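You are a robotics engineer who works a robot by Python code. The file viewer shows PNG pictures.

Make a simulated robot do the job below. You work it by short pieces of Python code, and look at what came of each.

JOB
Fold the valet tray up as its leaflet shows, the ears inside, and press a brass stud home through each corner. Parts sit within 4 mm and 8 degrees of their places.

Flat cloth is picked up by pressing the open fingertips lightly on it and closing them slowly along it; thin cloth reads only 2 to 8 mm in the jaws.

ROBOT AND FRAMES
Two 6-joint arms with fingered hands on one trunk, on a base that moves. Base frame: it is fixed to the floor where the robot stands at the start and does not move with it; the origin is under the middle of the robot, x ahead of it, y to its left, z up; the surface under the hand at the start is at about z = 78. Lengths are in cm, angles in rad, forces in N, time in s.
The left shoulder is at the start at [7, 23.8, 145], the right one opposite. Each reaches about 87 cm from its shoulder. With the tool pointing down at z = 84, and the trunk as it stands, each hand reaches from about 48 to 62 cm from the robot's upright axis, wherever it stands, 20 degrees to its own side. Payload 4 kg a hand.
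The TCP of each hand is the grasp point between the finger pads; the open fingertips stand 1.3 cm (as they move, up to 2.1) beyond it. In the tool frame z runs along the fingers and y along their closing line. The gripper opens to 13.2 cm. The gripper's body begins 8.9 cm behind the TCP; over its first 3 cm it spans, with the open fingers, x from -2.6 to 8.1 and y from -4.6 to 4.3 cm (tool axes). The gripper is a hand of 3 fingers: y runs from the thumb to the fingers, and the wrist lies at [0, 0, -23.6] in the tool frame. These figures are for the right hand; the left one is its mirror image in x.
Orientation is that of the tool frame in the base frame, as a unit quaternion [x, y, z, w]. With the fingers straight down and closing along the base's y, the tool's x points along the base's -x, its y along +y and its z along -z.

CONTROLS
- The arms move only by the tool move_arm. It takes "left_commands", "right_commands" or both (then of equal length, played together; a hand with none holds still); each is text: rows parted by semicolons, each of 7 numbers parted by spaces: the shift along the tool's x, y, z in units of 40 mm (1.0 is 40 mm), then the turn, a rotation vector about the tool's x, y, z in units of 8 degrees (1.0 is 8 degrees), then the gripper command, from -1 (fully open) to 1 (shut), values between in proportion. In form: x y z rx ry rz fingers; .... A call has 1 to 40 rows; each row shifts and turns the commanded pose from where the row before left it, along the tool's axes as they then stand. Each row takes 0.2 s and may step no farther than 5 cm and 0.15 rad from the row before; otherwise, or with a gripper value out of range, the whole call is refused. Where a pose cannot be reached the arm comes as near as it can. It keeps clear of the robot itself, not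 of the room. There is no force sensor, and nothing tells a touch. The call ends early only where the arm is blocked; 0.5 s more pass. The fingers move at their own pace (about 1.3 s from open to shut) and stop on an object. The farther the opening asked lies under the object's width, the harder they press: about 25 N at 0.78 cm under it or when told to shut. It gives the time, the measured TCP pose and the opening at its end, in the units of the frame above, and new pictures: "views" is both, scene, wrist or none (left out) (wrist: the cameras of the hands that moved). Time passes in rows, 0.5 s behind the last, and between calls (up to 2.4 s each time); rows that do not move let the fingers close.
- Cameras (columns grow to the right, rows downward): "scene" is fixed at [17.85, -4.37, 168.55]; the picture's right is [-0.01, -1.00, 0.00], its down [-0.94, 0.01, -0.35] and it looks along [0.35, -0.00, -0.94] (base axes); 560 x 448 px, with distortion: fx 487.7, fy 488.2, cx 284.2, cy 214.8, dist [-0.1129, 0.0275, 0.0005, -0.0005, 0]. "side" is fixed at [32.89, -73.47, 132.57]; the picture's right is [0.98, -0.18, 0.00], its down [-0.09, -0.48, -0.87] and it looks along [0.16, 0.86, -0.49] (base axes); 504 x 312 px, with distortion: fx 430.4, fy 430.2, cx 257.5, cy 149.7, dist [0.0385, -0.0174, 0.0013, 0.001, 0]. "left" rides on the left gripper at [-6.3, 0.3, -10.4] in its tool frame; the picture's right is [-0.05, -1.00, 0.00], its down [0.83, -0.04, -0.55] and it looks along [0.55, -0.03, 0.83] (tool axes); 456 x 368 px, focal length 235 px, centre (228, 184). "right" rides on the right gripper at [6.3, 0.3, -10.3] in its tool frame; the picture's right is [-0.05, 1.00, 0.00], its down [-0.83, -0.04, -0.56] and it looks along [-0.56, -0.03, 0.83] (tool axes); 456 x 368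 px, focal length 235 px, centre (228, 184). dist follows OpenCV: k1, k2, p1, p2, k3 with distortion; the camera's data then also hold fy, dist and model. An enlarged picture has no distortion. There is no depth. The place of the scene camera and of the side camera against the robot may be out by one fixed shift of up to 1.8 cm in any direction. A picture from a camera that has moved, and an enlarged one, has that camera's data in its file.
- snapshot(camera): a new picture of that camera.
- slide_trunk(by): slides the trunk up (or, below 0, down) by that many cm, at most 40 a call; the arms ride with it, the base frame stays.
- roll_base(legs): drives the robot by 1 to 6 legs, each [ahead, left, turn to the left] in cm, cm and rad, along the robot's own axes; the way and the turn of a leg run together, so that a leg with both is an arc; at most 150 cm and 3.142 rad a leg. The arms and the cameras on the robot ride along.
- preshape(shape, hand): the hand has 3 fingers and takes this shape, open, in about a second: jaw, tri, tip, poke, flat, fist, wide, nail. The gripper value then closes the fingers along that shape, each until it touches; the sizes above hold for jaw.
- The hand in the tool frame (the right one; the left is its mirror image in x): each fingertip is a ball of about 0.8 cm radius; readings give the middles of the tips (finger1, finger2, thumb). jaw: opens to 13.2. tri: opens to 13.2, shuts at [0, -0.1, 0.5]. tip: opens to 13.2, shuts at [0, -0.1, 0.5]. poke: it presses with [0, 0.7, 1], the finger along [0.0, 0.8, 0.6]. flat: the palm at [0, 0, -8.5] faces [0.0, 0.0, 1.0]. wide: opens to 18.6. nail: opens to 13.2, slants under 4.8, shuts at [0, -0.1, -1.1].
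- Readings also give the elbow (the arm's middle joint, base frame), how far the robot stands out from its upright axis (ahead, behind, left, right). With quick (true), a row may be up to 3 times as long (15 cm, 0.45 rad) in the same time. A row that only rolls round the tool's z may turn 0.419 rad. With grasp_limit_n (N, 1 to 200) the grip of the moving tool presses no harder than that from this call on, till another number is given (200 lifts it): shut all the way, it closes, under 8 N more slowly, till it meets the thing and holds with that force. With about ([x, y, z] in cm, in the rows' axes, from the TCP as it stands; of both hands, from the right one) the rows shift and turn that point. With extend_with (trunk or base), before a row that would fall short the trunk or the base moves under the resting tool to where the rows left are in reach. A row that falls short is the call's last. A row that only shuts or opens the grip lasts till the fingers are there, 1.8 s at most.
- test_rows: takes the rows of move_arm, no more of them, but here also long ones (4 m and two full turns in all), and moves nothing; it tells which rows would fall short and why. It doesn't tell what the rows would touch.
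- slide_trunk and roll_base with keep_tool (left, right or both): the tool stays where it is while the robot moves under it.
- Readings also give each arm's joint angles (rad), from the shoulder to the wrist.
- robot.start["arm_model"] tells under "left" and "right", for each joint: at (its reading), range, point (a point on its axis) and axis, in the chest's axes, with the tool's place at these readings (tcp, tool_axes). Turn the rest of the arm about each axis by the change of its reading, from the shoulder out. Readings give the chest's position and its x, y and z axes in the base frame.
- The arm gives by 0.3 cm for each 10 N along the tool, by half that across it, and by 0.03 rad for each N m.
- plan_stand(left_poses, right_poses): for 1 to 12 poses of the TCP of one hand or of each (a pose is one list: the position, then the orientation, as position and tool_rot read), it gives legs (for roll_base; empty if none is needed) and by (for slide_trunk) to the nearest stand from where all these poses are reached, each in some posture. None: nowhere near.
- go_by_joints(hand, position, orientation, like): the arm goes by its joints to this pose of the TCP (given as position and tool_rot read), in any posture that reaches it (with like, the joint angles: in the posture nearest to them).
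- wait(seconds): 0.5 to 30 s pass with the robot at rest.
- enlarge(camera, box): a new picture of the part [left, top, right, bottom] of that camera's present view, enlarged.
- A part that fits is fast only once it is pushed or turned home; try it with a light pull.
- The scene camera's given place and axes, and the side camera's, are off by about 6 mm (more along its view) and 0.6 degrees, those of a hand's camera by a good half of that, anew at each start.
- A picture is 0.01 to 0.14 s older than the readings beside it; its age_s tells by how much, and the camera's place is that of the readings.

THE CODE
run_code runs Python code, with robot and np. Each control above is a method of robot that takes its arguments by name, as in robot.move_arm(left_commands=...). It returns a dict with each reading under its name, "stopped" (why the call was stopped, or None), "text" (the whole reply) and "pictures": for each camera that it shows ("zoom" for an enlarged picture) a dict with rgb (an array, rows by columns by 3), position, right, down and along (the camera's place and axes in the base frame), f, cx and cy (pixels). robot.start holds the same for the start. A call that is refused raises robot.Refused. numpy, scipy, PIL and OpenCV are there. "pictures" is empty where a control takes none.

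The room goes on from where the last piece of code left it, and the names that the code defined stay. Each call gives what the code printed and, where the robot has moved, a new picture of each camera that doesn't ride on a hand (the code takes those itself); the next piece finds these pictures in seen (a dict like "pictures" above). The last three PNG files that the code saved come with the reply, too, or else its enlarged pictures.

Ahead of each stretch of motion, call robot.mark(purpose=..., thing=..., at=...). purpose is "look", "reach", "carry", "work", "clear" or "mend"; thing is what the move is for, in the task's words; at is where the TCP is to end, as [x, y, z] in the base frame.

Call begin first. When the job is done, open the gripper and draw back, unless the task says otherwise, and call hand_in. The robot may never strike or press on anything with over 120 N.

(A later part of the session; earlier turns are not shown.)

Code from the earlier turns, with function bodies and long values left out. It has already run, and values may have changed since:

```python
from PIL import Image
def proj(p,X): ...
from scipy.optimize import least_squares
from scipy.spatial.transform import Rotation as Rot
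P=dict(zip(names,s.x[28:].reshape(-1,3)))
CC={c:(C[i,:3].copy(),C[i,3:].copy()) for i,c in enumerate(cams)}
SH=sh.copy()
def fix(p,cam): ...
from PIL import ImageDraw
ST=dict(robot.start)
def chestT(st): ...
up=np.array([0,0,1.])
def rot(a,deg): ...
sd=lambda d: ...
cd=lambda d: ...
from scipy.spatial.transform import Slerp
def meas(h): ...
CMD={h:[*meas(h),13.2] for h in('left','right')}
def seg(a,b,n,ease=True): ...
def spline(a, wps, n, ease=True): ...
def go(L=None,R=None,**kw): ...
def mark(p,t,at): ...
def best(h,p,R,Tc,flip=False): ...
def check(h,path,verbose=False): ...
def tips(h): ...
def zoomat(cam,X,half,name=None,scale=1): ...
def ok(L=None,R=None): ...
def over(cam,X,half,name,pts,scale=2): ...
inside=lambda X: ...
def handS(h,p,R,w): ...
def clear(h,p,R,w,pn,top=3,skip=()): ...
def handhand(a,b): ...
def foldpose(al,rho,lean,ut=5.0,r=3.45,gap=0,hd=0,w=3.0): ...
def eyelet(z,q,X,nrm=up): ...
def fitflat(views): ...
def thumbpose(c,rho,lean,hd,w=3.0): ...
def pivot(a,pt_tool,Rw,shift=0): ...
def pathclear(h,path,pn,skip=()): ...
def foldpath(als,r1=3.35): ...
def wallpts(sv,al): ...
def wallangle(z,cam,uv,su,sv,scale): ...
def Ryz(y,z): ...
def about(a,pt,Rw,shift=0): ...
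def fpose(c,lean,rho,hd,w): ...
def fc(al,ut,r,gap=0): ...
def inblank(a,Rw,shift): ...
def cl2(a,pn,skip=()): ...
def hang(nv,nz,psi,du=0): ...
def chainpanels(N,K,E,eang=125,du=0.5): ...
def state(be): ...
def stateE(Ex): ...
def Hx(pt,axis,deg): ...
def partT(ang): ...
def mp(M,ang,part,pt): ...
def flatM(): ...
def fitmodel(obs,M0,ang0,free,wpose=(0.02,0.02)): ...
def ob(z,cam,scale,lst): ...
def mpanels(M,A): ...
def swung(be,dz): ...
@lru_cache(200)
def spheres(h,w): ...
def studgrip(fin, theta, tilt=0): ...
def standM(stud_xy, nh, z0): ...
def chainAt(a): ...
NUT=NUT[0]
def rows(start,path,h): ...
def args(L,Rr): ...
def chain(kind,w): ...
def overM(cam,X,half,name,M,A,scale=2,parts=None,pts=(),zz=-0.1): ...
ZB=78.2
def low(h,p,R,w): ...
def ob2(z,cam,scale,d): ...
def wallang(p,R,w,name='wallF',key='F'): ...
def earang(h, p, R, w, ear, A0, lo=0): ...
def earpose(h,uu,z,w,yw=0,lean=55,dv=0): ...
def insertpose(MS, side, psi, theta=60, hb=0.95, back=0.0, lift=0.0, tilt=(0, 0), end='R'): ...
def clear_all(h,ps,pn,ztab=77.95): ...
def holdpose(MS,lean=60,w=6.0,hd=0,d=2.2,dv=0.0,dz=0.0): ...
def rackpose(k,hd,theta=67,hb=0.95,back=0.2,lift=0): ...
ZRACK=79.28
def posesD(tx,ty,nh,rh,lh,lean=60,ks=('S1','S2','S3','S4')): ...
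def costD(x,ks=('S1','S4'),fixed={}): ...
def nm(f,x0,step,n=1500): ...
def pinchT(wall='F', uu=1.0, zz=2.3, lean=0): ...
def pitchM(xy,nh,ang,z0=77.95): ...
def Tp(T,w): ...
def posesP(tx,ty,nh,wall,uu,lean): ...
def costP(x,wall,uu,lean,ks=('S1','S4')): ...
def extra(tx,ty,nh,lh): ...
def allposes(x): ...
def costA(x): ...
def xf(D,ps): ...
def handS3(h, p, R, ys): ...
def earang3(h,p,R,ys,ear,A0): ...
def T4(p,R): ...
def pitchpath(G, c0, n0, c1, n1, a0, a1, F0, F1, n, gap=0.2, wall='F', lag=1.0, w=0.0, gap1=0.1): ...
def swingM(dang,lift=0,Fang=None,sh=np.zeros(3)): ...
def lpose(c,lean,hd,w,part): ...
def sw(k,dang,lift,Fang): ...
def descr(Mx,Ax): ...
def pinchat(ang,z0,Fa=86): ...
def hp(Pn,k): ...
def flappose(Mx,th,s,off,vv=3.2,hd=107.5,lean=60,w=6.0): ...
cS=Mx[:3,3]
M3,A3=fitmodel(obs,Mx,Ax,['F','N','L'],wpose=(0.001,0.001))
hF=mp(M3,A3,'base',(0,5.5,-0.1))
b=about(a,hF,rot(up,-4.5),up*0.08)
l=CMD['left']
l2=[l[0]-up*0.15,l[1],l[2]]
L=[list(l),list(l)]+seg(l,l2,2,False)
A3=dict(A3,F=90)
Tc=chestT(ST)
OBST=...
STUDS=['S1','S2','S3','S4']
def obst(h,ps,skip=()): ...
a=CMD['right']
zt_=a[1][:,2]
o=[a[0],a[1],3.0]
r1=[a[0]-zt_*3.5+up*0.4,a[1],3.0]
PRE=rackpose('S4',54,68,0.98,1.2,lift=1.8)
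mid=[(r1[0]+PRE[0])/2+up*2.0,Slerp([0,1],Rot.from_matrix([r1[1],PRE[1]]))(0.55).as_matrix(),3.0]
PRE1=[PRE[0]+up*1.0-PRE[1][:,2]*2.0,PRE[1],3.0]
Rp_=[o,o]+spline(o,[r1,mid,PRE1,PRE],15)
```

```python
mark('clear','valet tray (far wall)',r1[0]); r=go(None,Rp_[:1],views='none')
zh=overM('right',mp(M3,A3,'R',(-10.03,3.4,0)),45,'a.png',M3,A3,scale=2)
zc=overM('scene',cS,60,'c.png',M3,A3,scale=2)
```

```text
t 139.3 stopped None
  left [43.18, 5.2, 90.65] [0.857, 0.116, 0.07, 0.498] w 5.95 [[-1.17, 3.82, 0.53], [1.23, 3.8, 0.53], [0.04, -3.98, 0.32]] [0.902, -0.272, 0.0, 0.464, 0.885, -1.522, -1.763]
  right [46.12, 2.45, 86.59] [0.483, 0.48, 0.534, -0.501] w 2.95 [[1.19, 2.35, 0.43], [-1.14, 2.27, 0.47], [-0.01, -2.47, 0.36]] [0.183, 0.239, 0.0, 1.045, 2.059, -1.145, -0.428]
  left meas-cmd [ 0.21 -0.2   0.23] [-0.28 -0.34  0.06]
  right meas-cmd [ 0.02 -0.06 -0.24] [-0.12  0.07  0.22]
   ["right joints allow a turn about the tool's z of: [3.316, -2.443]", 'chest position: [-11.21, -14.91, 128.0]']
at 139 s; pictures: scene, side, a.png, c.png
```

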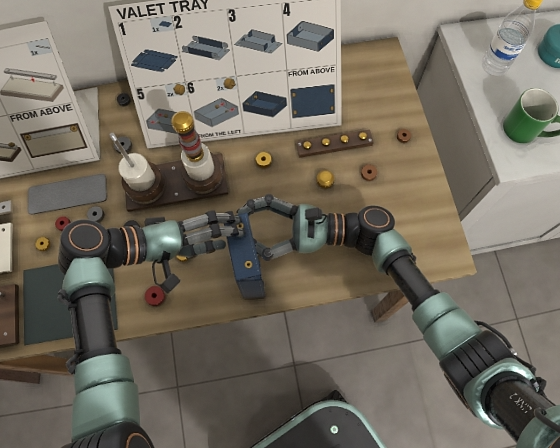

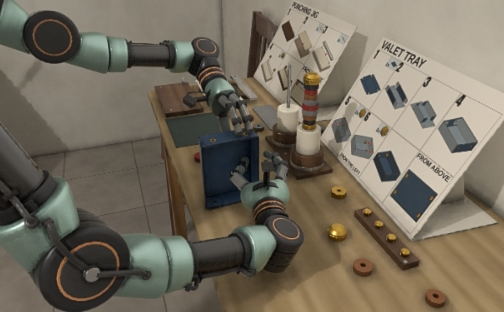

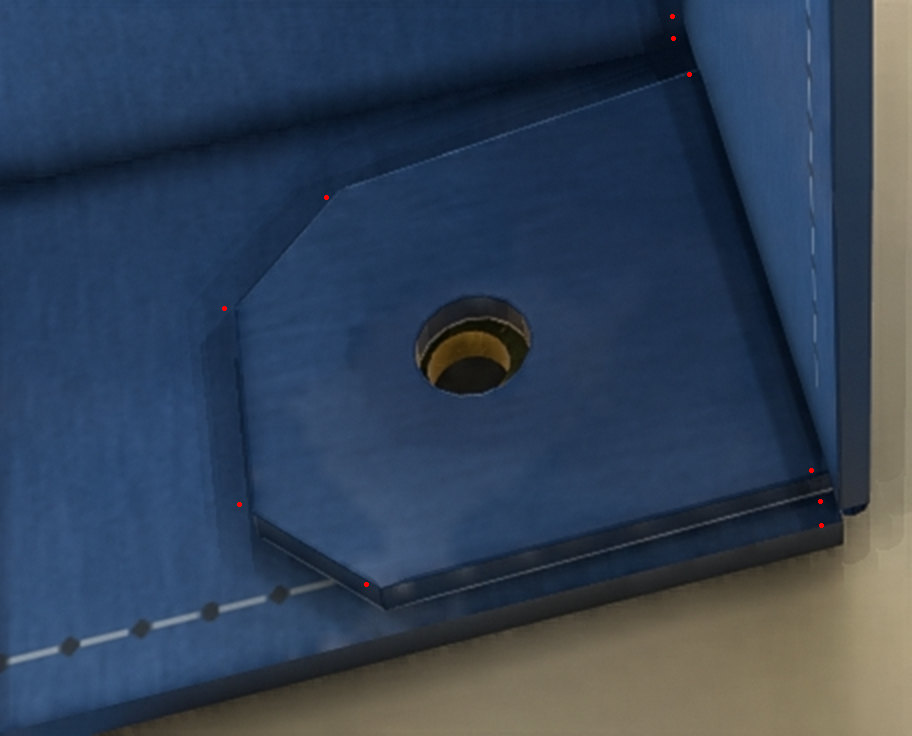

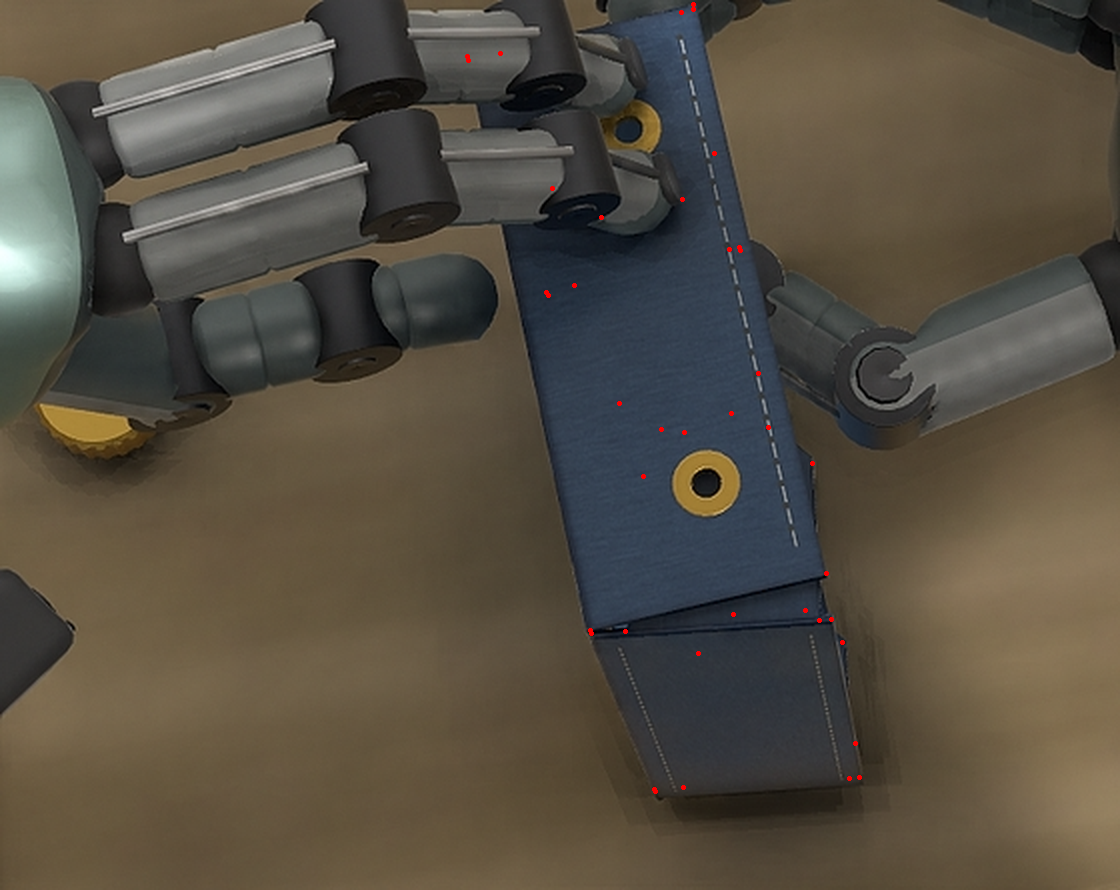

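```python
HOLE_OBS=[(fix(zh,'right'),(np.array([474,345])+0.5)/2-0.5)]
mark('reach','brass stud 1',rackpose('S4',54,68,0.98,0.1)[0]); r=go(None,Rp_[2:],views='none')
def circ(c,rad,n=16,ax=up):
    e1=np.cross(ax,[1,0,0]); e1/=np.linalg.norm(e1); e2=np.cross(ax,e1); return [np.array(c)+rad*(e1*np.cos(t)+e2*np.sin(t)) for t in np.linspace(0,2*np.pi,n,endpoint=False)]
s4=np.array([*P['S4'][:2],ZRACK]); pts=circ(s4,0.8)+circ(s4+up*0.8,0.8)+[s4+up*1.05]+list(tips('right'))
zr=over('right',s4+up*1.2,60,'a.png',pts,scale=2)
zc=over('scene',s4+up*1.2,24,'b.png',pts,scale=2)
zs=over('side',s4+up*1.2,30,'c.png',pts,scale=2)
```

```text
t 142.8 stopped None
  left [43.21, 5.2, 90.62] [0.857, 0.116, 0.07, 0.498] w 5.98 [[-1.17, 3.82, 0.53], [1.23, 3.8, 0.53], [0.04, -3.98, 0.32]] [0.902, -0.272, 0.0, 0.464, 0.885, -1.522, -1.763]
  right [67.02, -22.7, 82.55] [0.659, 0.503, 0.539, -0.148] w 1.74 [[1.26, 1.79, 0.5], [-1.22, 1.62, 0.57], [0.0, -1.84, 0.43]] [0.188, 0.656, 0.0, 0.932, 2.033, -0.698, -0.429]
  left meas-cmd [ 0.24 -0.2   0.2 ] [-0.28 -0.34  0.06]
  right meas-cmd [-0.   -0.03 -0.22] [-0.11 -0.1   0.26]
   ["right joints allow a turn about the tool's z of: [3.316, -2.443]", 'chest position: [-11.16, -14.95, 128.0]']
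at 143 s; pictures: scene, side, a.png, b.png, c.png
```

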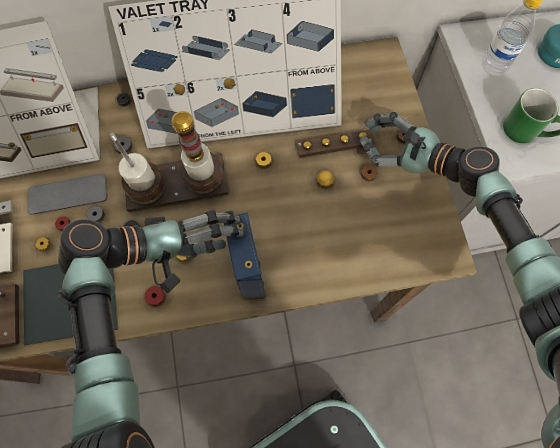

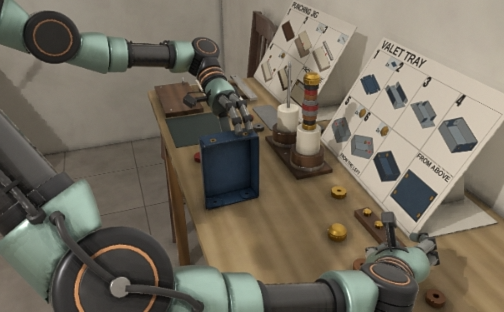

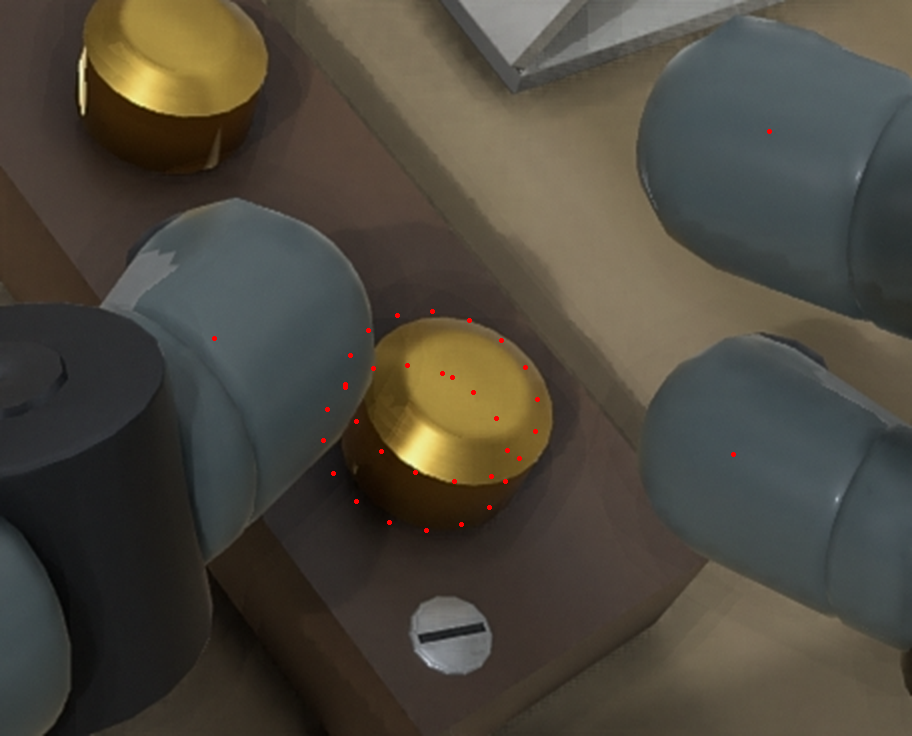

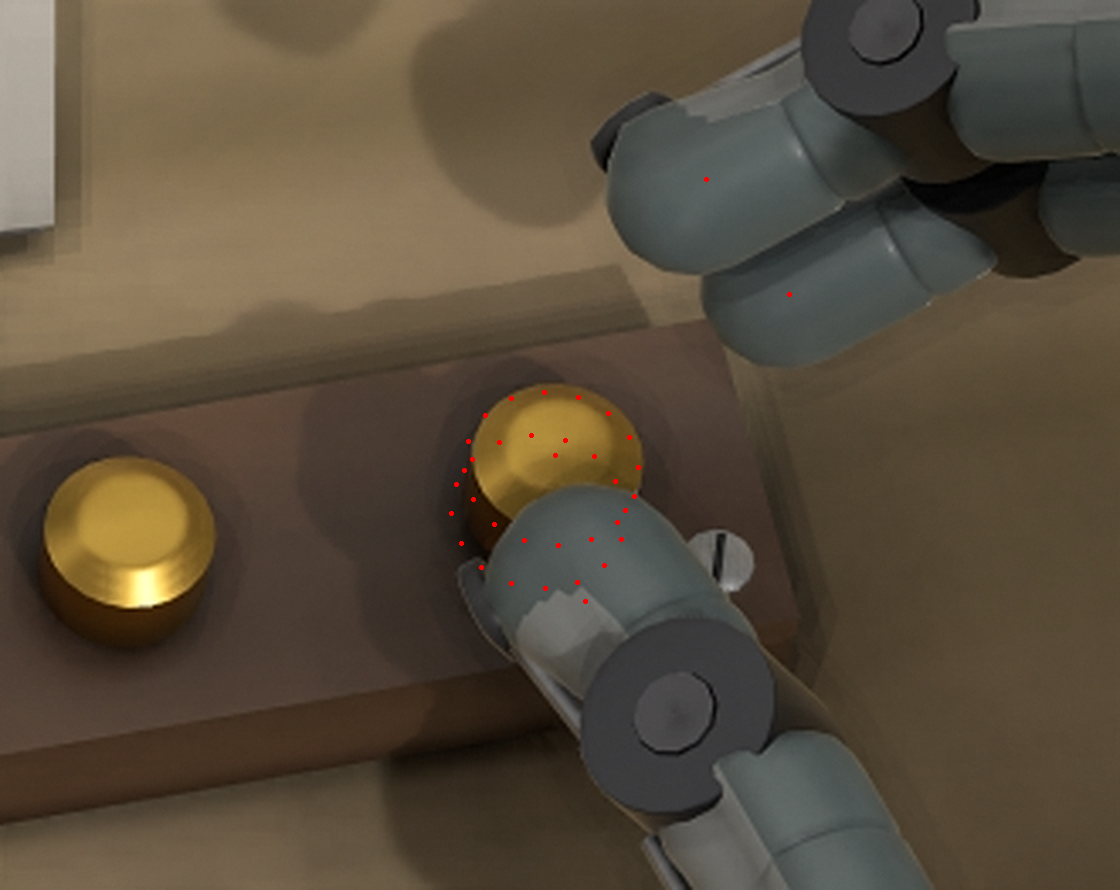

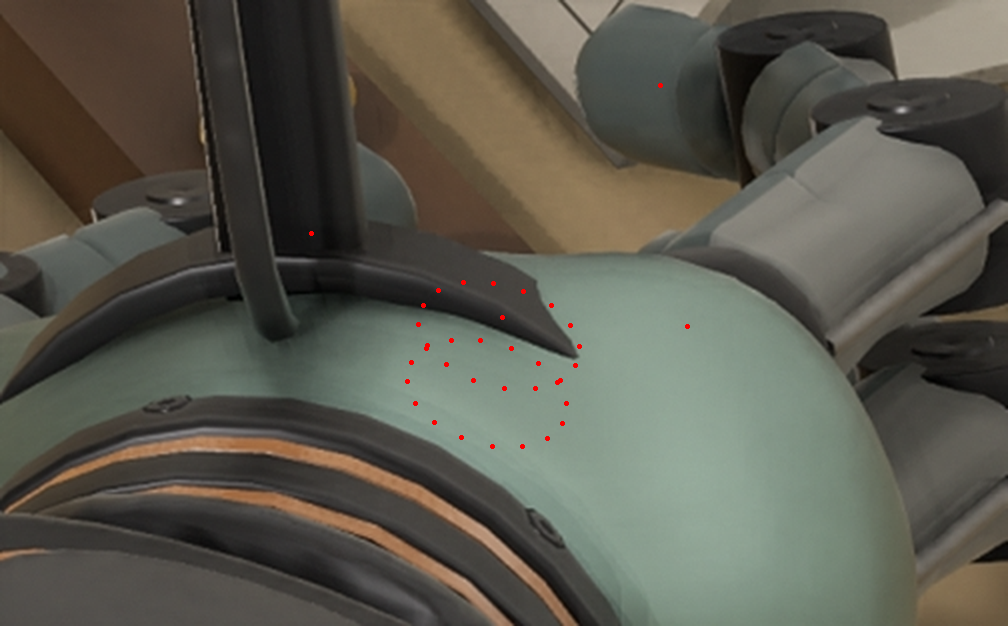

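```python
print(CC, SH)
pr,Rr_=meas('right'); q=fix(zr,'right'); qs=fix(zc,'scene')
print('cam in tool',Rr_.T@(zr['position']-pr),Rr_.T@zr['right'],Rr_.T@zr['down'])
px=lambda uv,s=2:(np.array(uv,float)+0.5)/s-0.5
def lsq3(obs,x0,zprior=None):
    def f(X):
        r=[]
        for q,uv in obs: r+=list((proj(q,X)[0]-uv)*((X-q['position'])@q['along'])/q['f'])
        if zprior: r.append((X[2]-zprior[0])*zprior[1])
        return r
    s=least_squares(f,x0); return s.x,np.round(s.fun,3)
X,res_=lsq3([(q,px((459,402))),(qs,px((557+2,459+8)))],s4+up*0.8); print(X,res_,X-s4)
X3,res_=lsq3([(q,px((176,42))),(qs,px((129+2,533+8)))],np.array([*P['S3'][:2],80.1])); print(X3,res_,X3-np.array([*P['S3'][:2],ZRACK]))
Xs,res_=lsq3([(q,px((451,635))),(qs,px((721+2,561+8)))],s4); print('screw',Xs,res_)
d=(X-q['position'])@q['along']; print('diam',(552-366)/2*d/q['f'])
```

```text
{'scene': (array([ 0.01,  0.05, -1.02]), array([-0.  ,  0.  ,  0.01])), 'side': (array([0.16, 0.16, 0.35]), array([-0.  , -0.01,  0.  ])), 'right': (array([-0.01, -0.21,  0.7 ]), array([ 0., -0.,  0.])), 'left': (array([0.09, 0.23, 0.42]), array([-0.  , -0.01, -0.  ]))} [-0.2   0.06  0.98]
cam in tool [  6.2    0.37 -10.4 ] [-0.05  1.    0.  ] [-0.83 -0.04 -0.55]
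[ 68.12 -21.76  80.02] [-0.03  0.01  0.   -0.03] [ 0.09 -0.09  0.74]
[ 67.41 -17.77  80.12] [-0.04  0.03 -0.   -0.05] [ 0.01 -0.05  0.84]
screw [ 67.42 -23.32  79.3 ] [-0.02  0.01 -0.   -0.03]
diam 1.4888437213255237
at 143 s; pictures: none, as the robot has not moved
```

```python
WS=1.21; ZRACK=79.3
def studgrip(fin,theta,tilt=0):
    s=1 if fin=='f1' else -1
    F=np.array([1.2*s,WS/2+0.83,0.5]); T=np.array([0,-(WS/2+0.93),0.42]); L=(F-T)/np.linalg.norm(F-T); c=T+1.65*L
    z=np.array([0,0,1.]); z=z-L*(L@z); z/=np.linalg.norm(z); xp=np.cross(L,z)
    dn=cd(theta)*z+sd(theta)*s*xp; fw=sd(theta)*z-cd(theta)*s*xp
    G=np.stack([fw,np.cross(-dn,fw),-dn],0)
    return rot([1,0,0],tilt)@G,c
def graspat(xy,hd,theta=68,hb=0.93,back=0.1,lift=0,tilt=2.0,w=1.75):
    G,c=studgrip('f2',theta,tilt); Rh=rot(up,hd); R=Rh@G
    return [np.array([xy[0],xy[1],ZRACK+hb+lift])-Rh[:,0]*back-R@c,R,w]
g=graspat(X[:2],54); print({k:round(v_[0]+ZB-ZRACK,2) for k,v_ in low('right',*g).items()}, obst('right',g,skip=('S4',))[:3])
e=pr-CMD['right'][0]; print(e)
wp=[graspat(X[:2],54,lift=1.1,back=0.25),graspat(X[:2],54,lift=0.55),graspat(X[:2],54,lift=0.2),graspat(X[:2],54,lift=0.05)]
Rp_=[[x[0]-e,x[1],1.75] for x in wp]
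if ok(None,Rp_):
    mark('reach','brass stud 1',g[0]); r=go(None,Rp_,views='none')
s4=np.array([X[0],X[1],ZRACK]); pts=circ(s4,0.75)+circ(s4+up*0.75,0.75)+[s4+up*1.0]+list(tips('right'))
zr=over('right',s4+up*1.0,60,'a.png',pts,scale=2)
zc=over('scene',s4+up*1.0,24,'b.png',pts,scale=2); print(tips('right')-s4)
```

```text
{'f1': 2.19, 'f2': 0.11, 't': -0.1} [(-0.07, 'tnail', 'rack'), (1.02, 't2', 'brownw'), (1.15, 'tnail', 'S3')]
[-0.   -0.03 -0.22]
t 144.1 stopped None
  left [43.2, 5.18, 90.64] [0.857, 0.116, 0.07, 0.498] w 5.95 [[-1.17, 3.82, 0.53], [1.23, 3.8, 0.53], [0.04, -3.98, 0.32]] [0.901, -0.272, 0.0, 0.466, 0.885, -1.522, -1.763]
  right [67.86, -21.9, 81.05] [0.664, 0.498, 0.536, -0.155] w 1.74 [[1.26, 1.79, 0.5], [-1.22, 1.62, 0.57], [0.0, -1.84, 0.43]] [0.281, 0.614, 0.0, 0.791, 2.021, -0.747, -0.489]
  left meas-cmd [ 0.23 -0.22  0.22] [-0.28 -0.34  0.06]
  right meas-cmd [ 0.09 -0.05 -0.16] [-0.29 -0.15 -0.15]
   ["right joints allow a turn about the tool's z of: [3.491, -2.443]", 'chest position: [-11.08, -15.0, 127.78]']
[[ 1.41  0.03  3.24]
 [ 1.48 -1.07  1.01]
 [-1.54  1.01  0.98]]
at 144 s; pictures: scene, side, a.png, b.png
```

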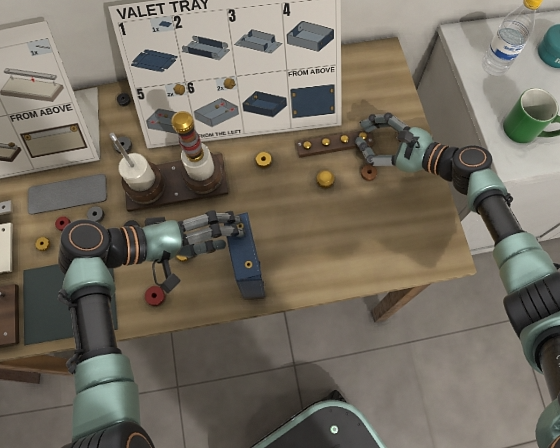

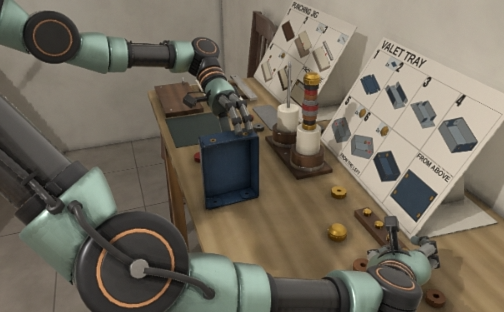

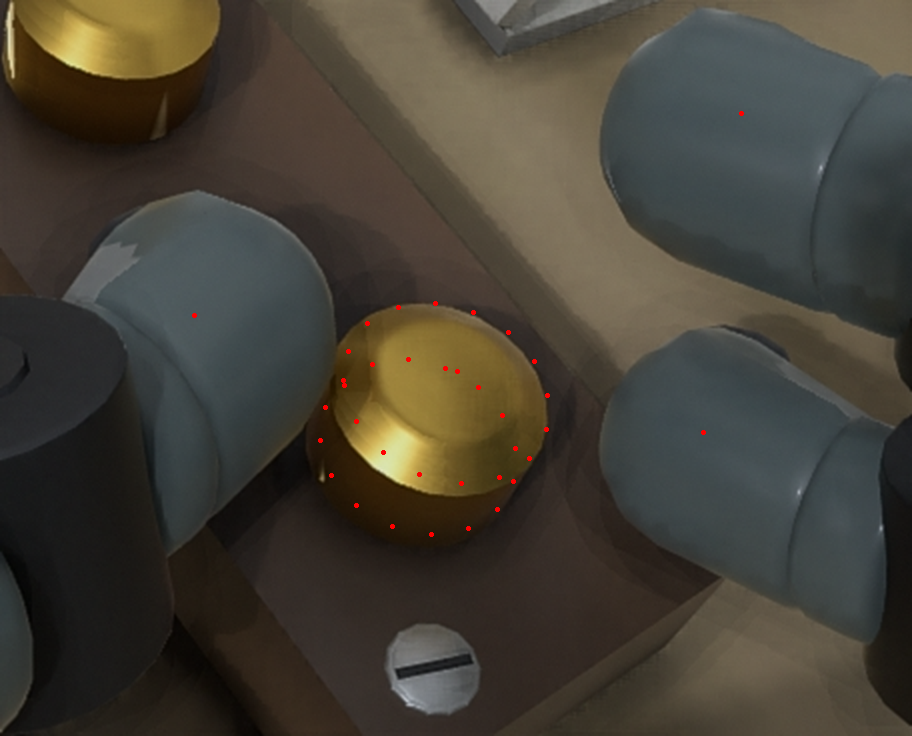

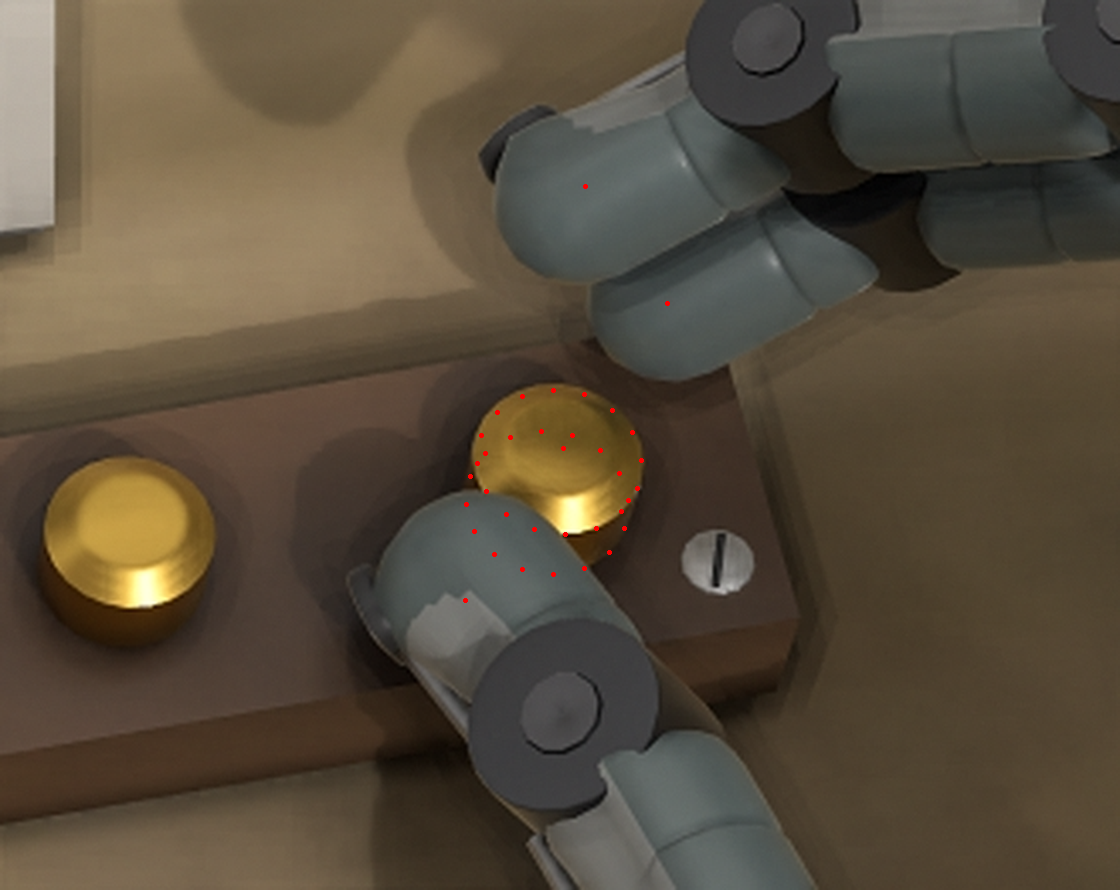

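```python
a=CMD['right']; fw=np.array([cd(54),sd(54),0]); lf=np.array([-sd(54),cd(54),0])
b=[a[0]+lf*0.16-fw*0.13-up*0.06,a[1],1.75]
Rp_=[b,b,[b[0],b[1],0.0]]
mark('reach','brass stud 1',b[0]); r=go(None,Rp_,views='none',grasp_limit_n=10)
pts=circ(s4,0.75)+circ(s4+up*0.75,0.75)+[s4+up*1.0]+list(tips('right'))
zr=over('right',s4+up*1.0,60,'a.png',pts,scale=2)
zc=over('scene',s4+up*1.0,24,'b.png',pts,scale=2); print(tips('right')-s4)
```

```text
t 145.3 stopped None
  left [43.21, 5.16, 90.64] [0.857, 0.116, 0.07, 0.498] w 5.95 [[-1.17, 3.82, 0.53], [1.23, 3.8, 0.53], [0.04, -3.98, 0.32]] [0.902, -0.272, 0.0, 0.464, 0.885, -1.522, -1.763]
  right [67.66, -21.94, 81.12] [0.663, 0.5, 0.535, -0.156] w 0.66 [[1.11, 0.71, 0.58], [-1.25, 1.34, 0.55], [0.04, -1.49, 0.45]] [0.271, 0.614, 0.0, 0.803, 2.023, -0.742, -0.487]
  left meas-cmd [ 0.24 -0.24  0.22] [-0.28 -0.34  0.06]
  right meas-cmd [ 0.09 -0.08 -0.03] [-0.38 -0.11  0.14]
   ["right joints allow a turn about the tool's z of: [3.491, -2.443]", 'chest position: [-11.07, -15.0, 127.78]']
[[ 0.37  0.48  2.79]
 [ 1.04 -1.    0.97]
 [-1.45  0.84  1.2 ]]
at 145 s; pictures: scene, side, a.png, b.png
```

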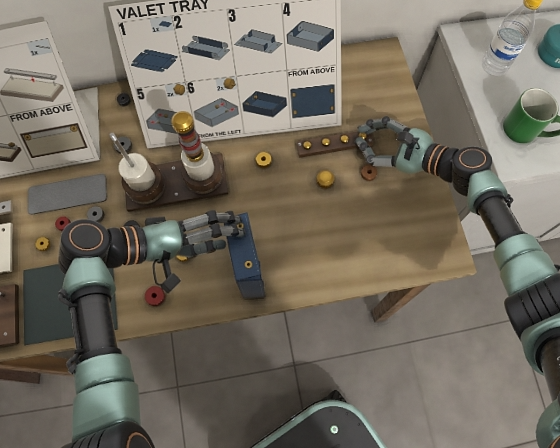

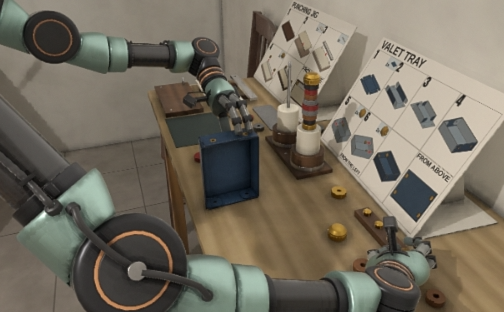

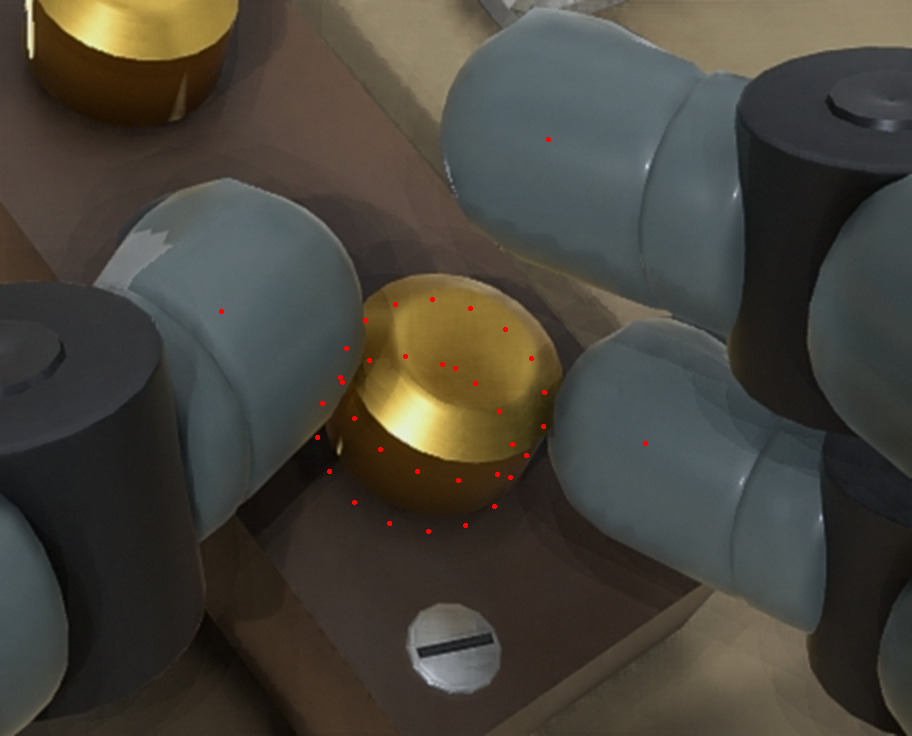

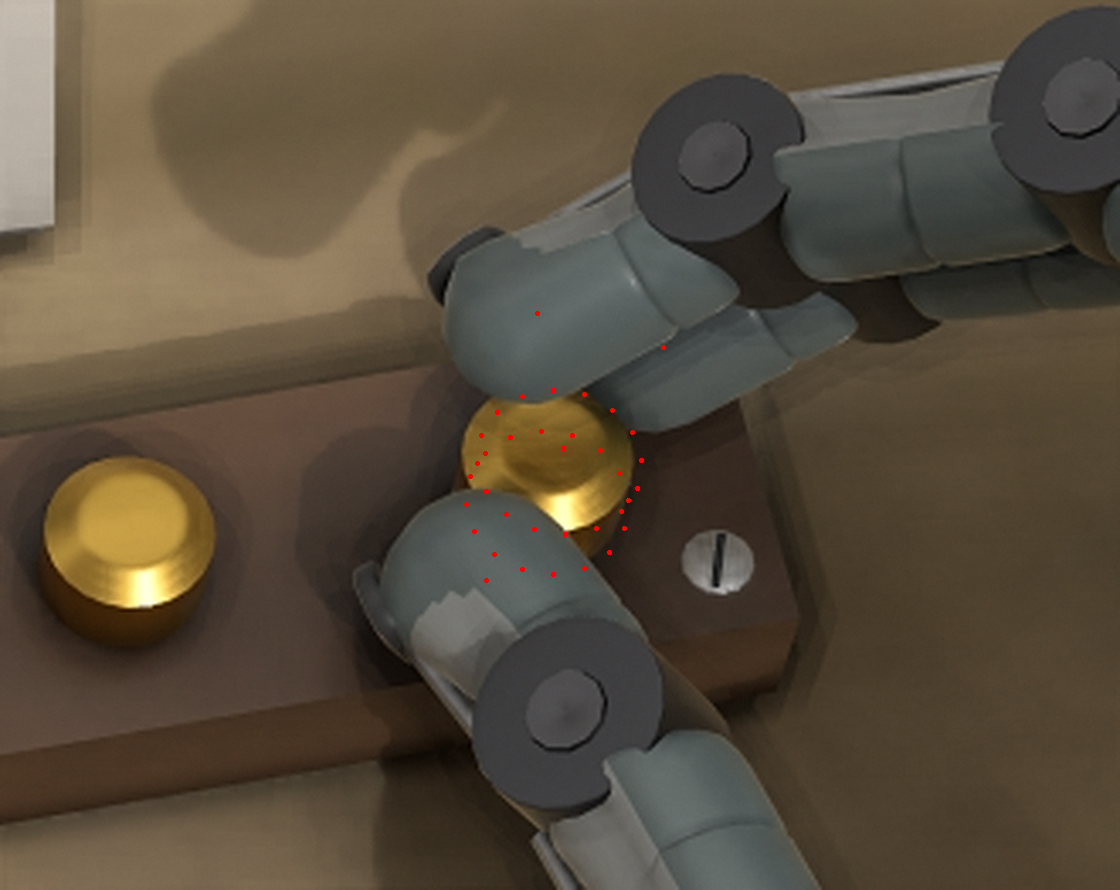

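```python
zrack=zr
a=CMD['right']; Rp_=[[a[0]+up*h_,a[1],0.0] for h_ in(0.3,0.8,1.5,2.3,3.0)]
mark('carry','brass stud 1',Rp_[-1][0]); r=go(None,Rp_,views='none')
s_=s4+up*3; pts=circ(s_,0.75)+circ(s_+up*0.75,0.75)+[s_+up*1.0]+list(tips('right'))
zr=over('right',s_+up*1.0,40,'a.png',pts,scale=2)
zc=over('scene',s_+up*0.0,24,'b.png',pts,scale=2); print(tips('right')-s_)
```

```text
t 146.8 stopped None
  left [43.2, 5.17, 90.63] [0.857, 0.116, 0.07, 0.498] w 5.97 [[-1.17, 3.82, 0.53], [1.23, 3.8, 0.53], [0.04, -3.98, 0.32]] [0.902, -0.272, 0.0, 0.464, 0.885, -1.522, -1.763]
  right [67.57, -21.83, 83.95] [0.663, 0.497, 0.537, -0.16] w 0.02 [[1.2, 0.34, 0.51], [-1.27, 0.5, 0.44], [0.05, -0.54, 0.32]] [0.202, 0.663, 0.0, 0.967, 1.983, -0.698, -0.339]
  left meas-cmd [ 0.23 -0.23  0.21] [-0.28 -0.34  0.06]
  right meas-cmd [ 0.    0.03 -0.2 ] [0.22 0.02 0.12]
   ["right joints allow a turn about the tool's z of: [3.316, -2.618]", 'chest position: [-11.07, -15.0, 127.78]']
[[-0.07  0.74  2.61]
 [ 0.2  -0.59  0.54]
 [-0.83  0.43  1.4 ]]
at 147 s; pictures: scene, side, a.png, b.png
```

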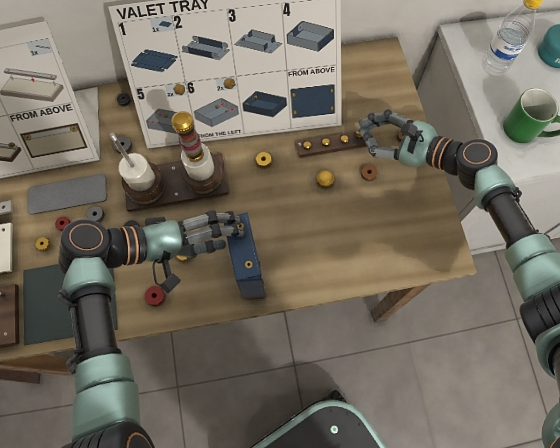

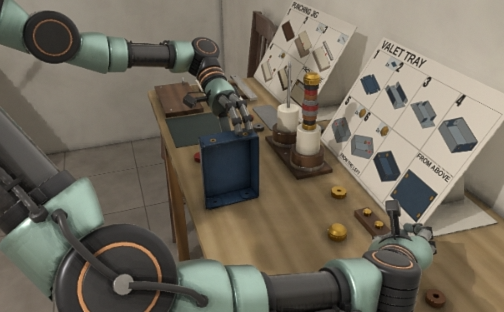

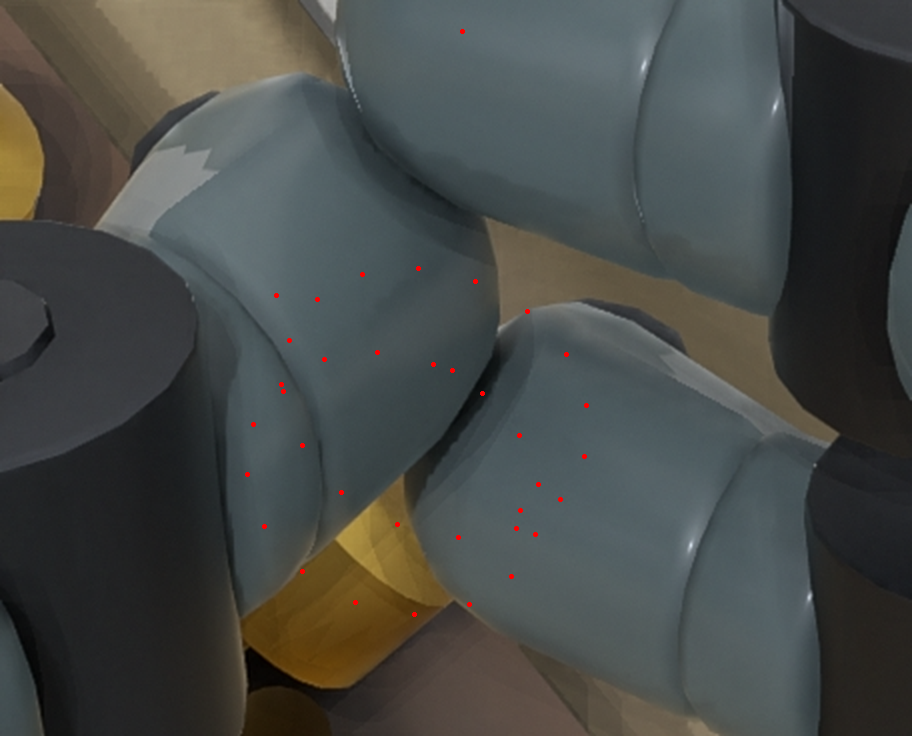

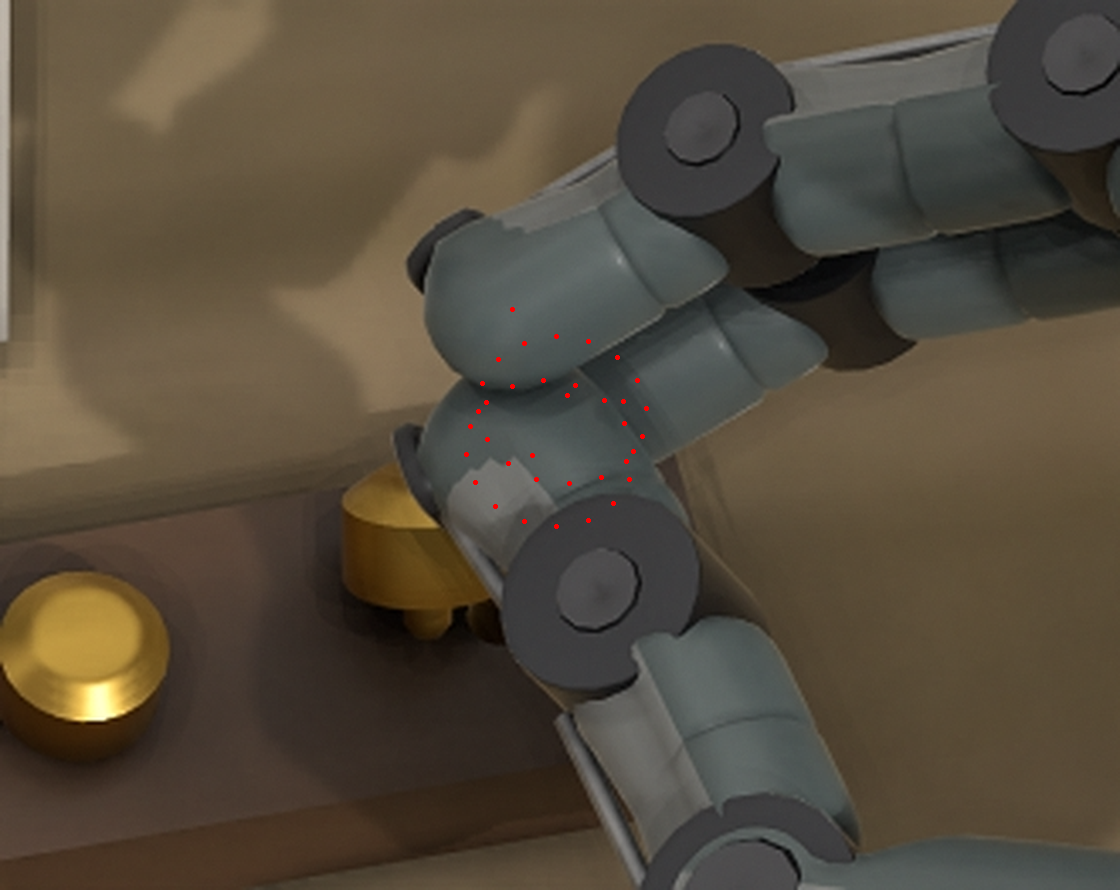

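```python
zr=zoomat('right',s4+up*0.5,60,'a.png',2)
zl=zoomat('left',s4+up*0.5,38,'b.png',2)
zc=zoomat('scene',s4+up*0.5,20,'c.png',2)
```

```text
at 147 s; pictures: a.png, b.png, c.png
```

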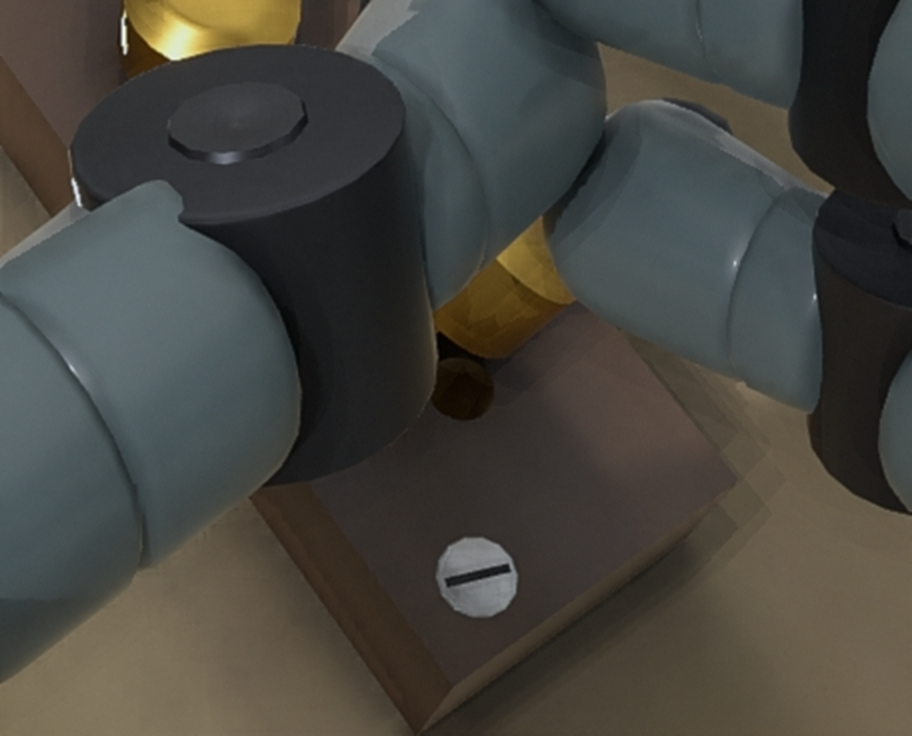

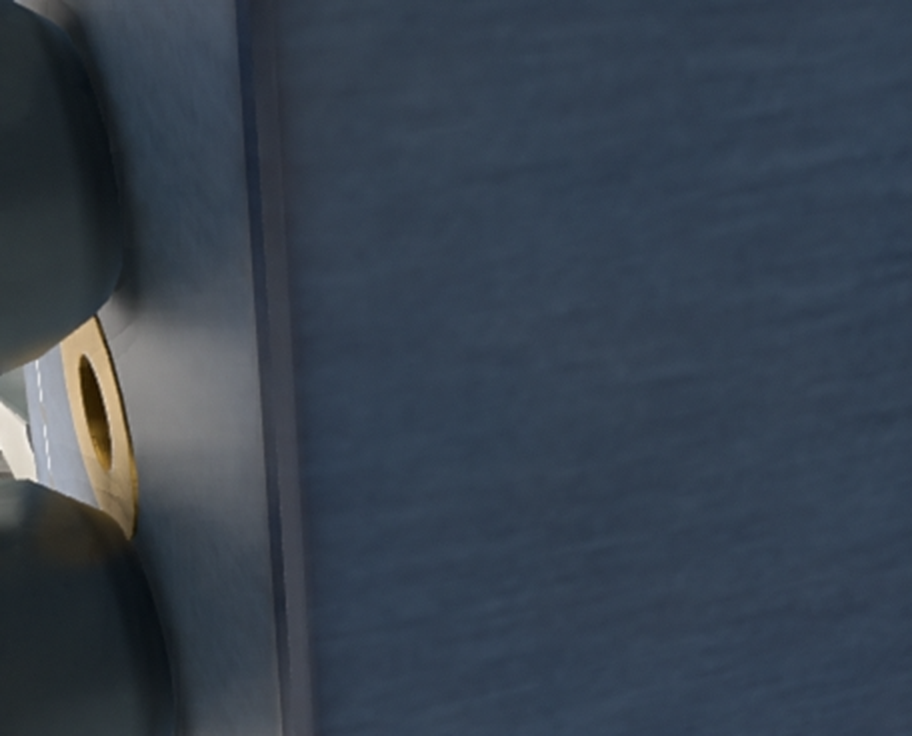

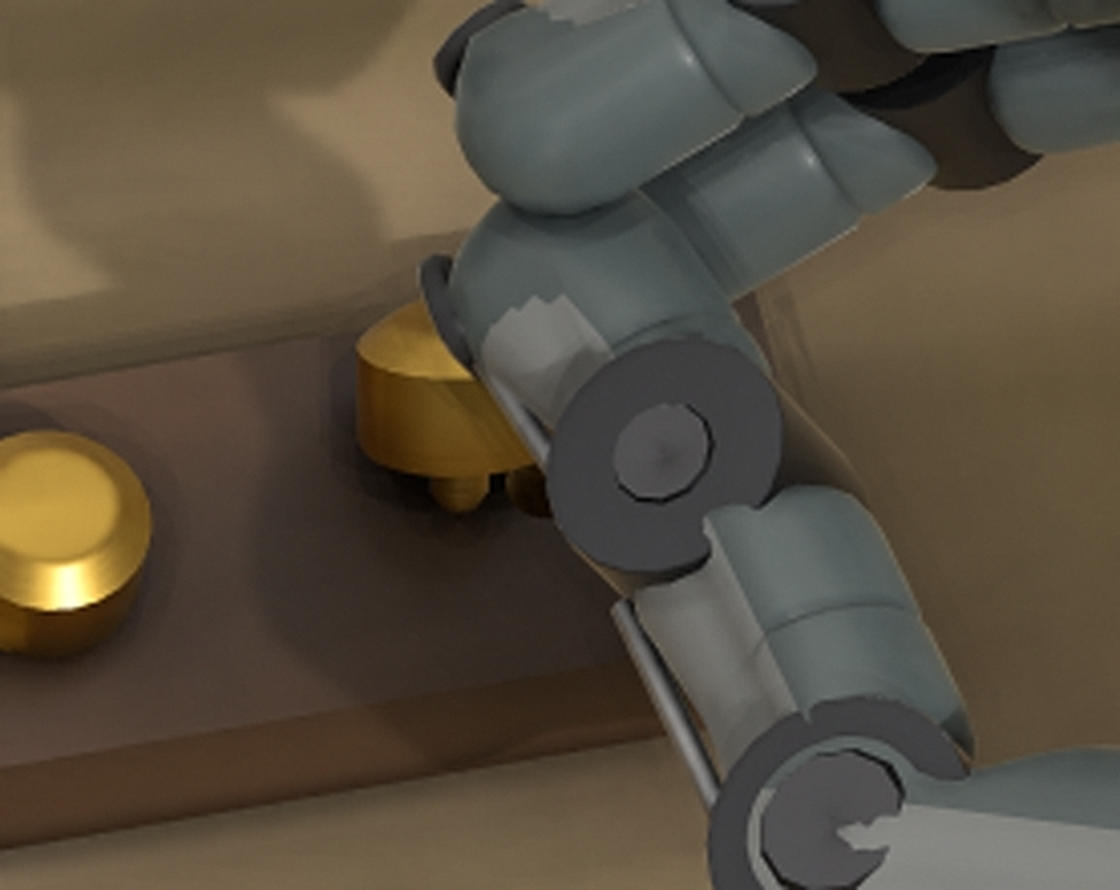

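```python
def circ_res(q,uv,c,ax,rad):
    pts=np.array(circ(c,rad,180,ax)); D=pts-q['position']; z=D@q['along']; pp=np.c_[q['cx']+q['f']*(D@q['right'])/z,q['cy']+q['f']*(D@q['down'])/z]
    d=np.linalg.norm(pp-uv,axis=1); k=d.argmin(); t=pp[(k+1)%180]-pp[k-1]; t/=np.linalg.norm(t)
    return ((uv-pp[k])@np.array([t[1],-t[0]]))*z[k]/q['f']
def axis_of(tilt,hd): return np.array([sd(tilt)*cd(hd),sd(tilt)*sd(hd),cd(tilt)])
HC=0.75; RS=0.755
def fitstud(obs,c0,ax0,extra=None,show=True):
    e1=np.cross(ax0,[1,0.1,0]); e1/=np.linalg.norm(e1); e2=np.cross(ax0,e1)
    def unp(x): ax=ax0+e1*x[3]+e2*x[4]; return c0+x[:3],ax/np.linalg.norm(ax)
    def f(x):
        c,ax=unp(x); r=[circ_res(q,uv,c+ax*h_,ax,rad) for q,uv,h_,rad in obs]
        return np.r_[r,[] if extra is None else extra(c,ax),x*1e-3]
    s=least_squares(f,np.zeros(5),loss='soft_l1',f_scale=0.02,diff_step=None,x_scale=0.1); c,ax=unp(s.x)
    if show: print('stud',c,'tilt %.1f hd %.1f'%(np.degrees(np.arccos(ax[2])),np.degrees(np.arctan2(ax[1],ax[0]))),'rms %.3f max %.3f'%(np.std(s.fun[:len(obs)]),np.abs(s.fun[:len(obs)]).max()))
    return c,ax
def studpts(c,ax,n=20): return circ(c,RS,n,ax)+circ(c+ax*HC,RS,n,ax)+circ(c+ax*1.0,0.5,12,ax)+circ(c-ax*0.35,0.23,8,ax)+[c-ax*0.58]
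def draw(z,cam,pts,name,scale=2):
    q=fix(z,cam); im=Image.fromarray(z['rgb']); im=im.resize((int(im.width*scale),int(im.height*scale)),Image.LANCZOS); d=ImageDraw.Draw(im)
    for Y in pts:
        a,b=(proj(q,Y)[0]+0.5)*scale-0.5; d.ellipse([a-2,b-2,a+2,b+2],fill=(255,0,0))
    im.save(name)
q=fix(zr,'right'); qs=fix(zc,'scene'); off=np.array([2,8])*24/20
obs=[(qs,px(np.array(p_)+off),0,RS) for p_ in((362,453),(380,465),(410,474),(450,477),(490,474),(525,465))]+[(qs,px(np.array(p_)+off),HC,RS) for p_ in((358,350),(375,367),(410,377),(450,380),(475,376))]
obs+=[(q,px(p_),0,RS) for p_ in((438,333),(460,349),(485,358),(503,356))]+[(q,px(p_),HC,RS) for p_ in((497,261),(515,281),(540,297),(570,303))]
c4,ax4=fitstud(obs,s4+np.array([0.4,0.6,0.5]),axis_of(40,0)); print('rim low z',c4[2]-RS*np.sqrt(1-ax4[2]**2))
draw(zr,'right',studpts(c4,ax4),'a.png'); draw(zc,'scene',studpts(c4,ax4),'c.png')
```

```text
stud [ 68.24 -21.09  79.8 ] tilt 41.7 hd 18.9 rms 0.054 max 0.147
rim low z 79.30211453424378
at 147 s; pictures: a.png, c.png
```

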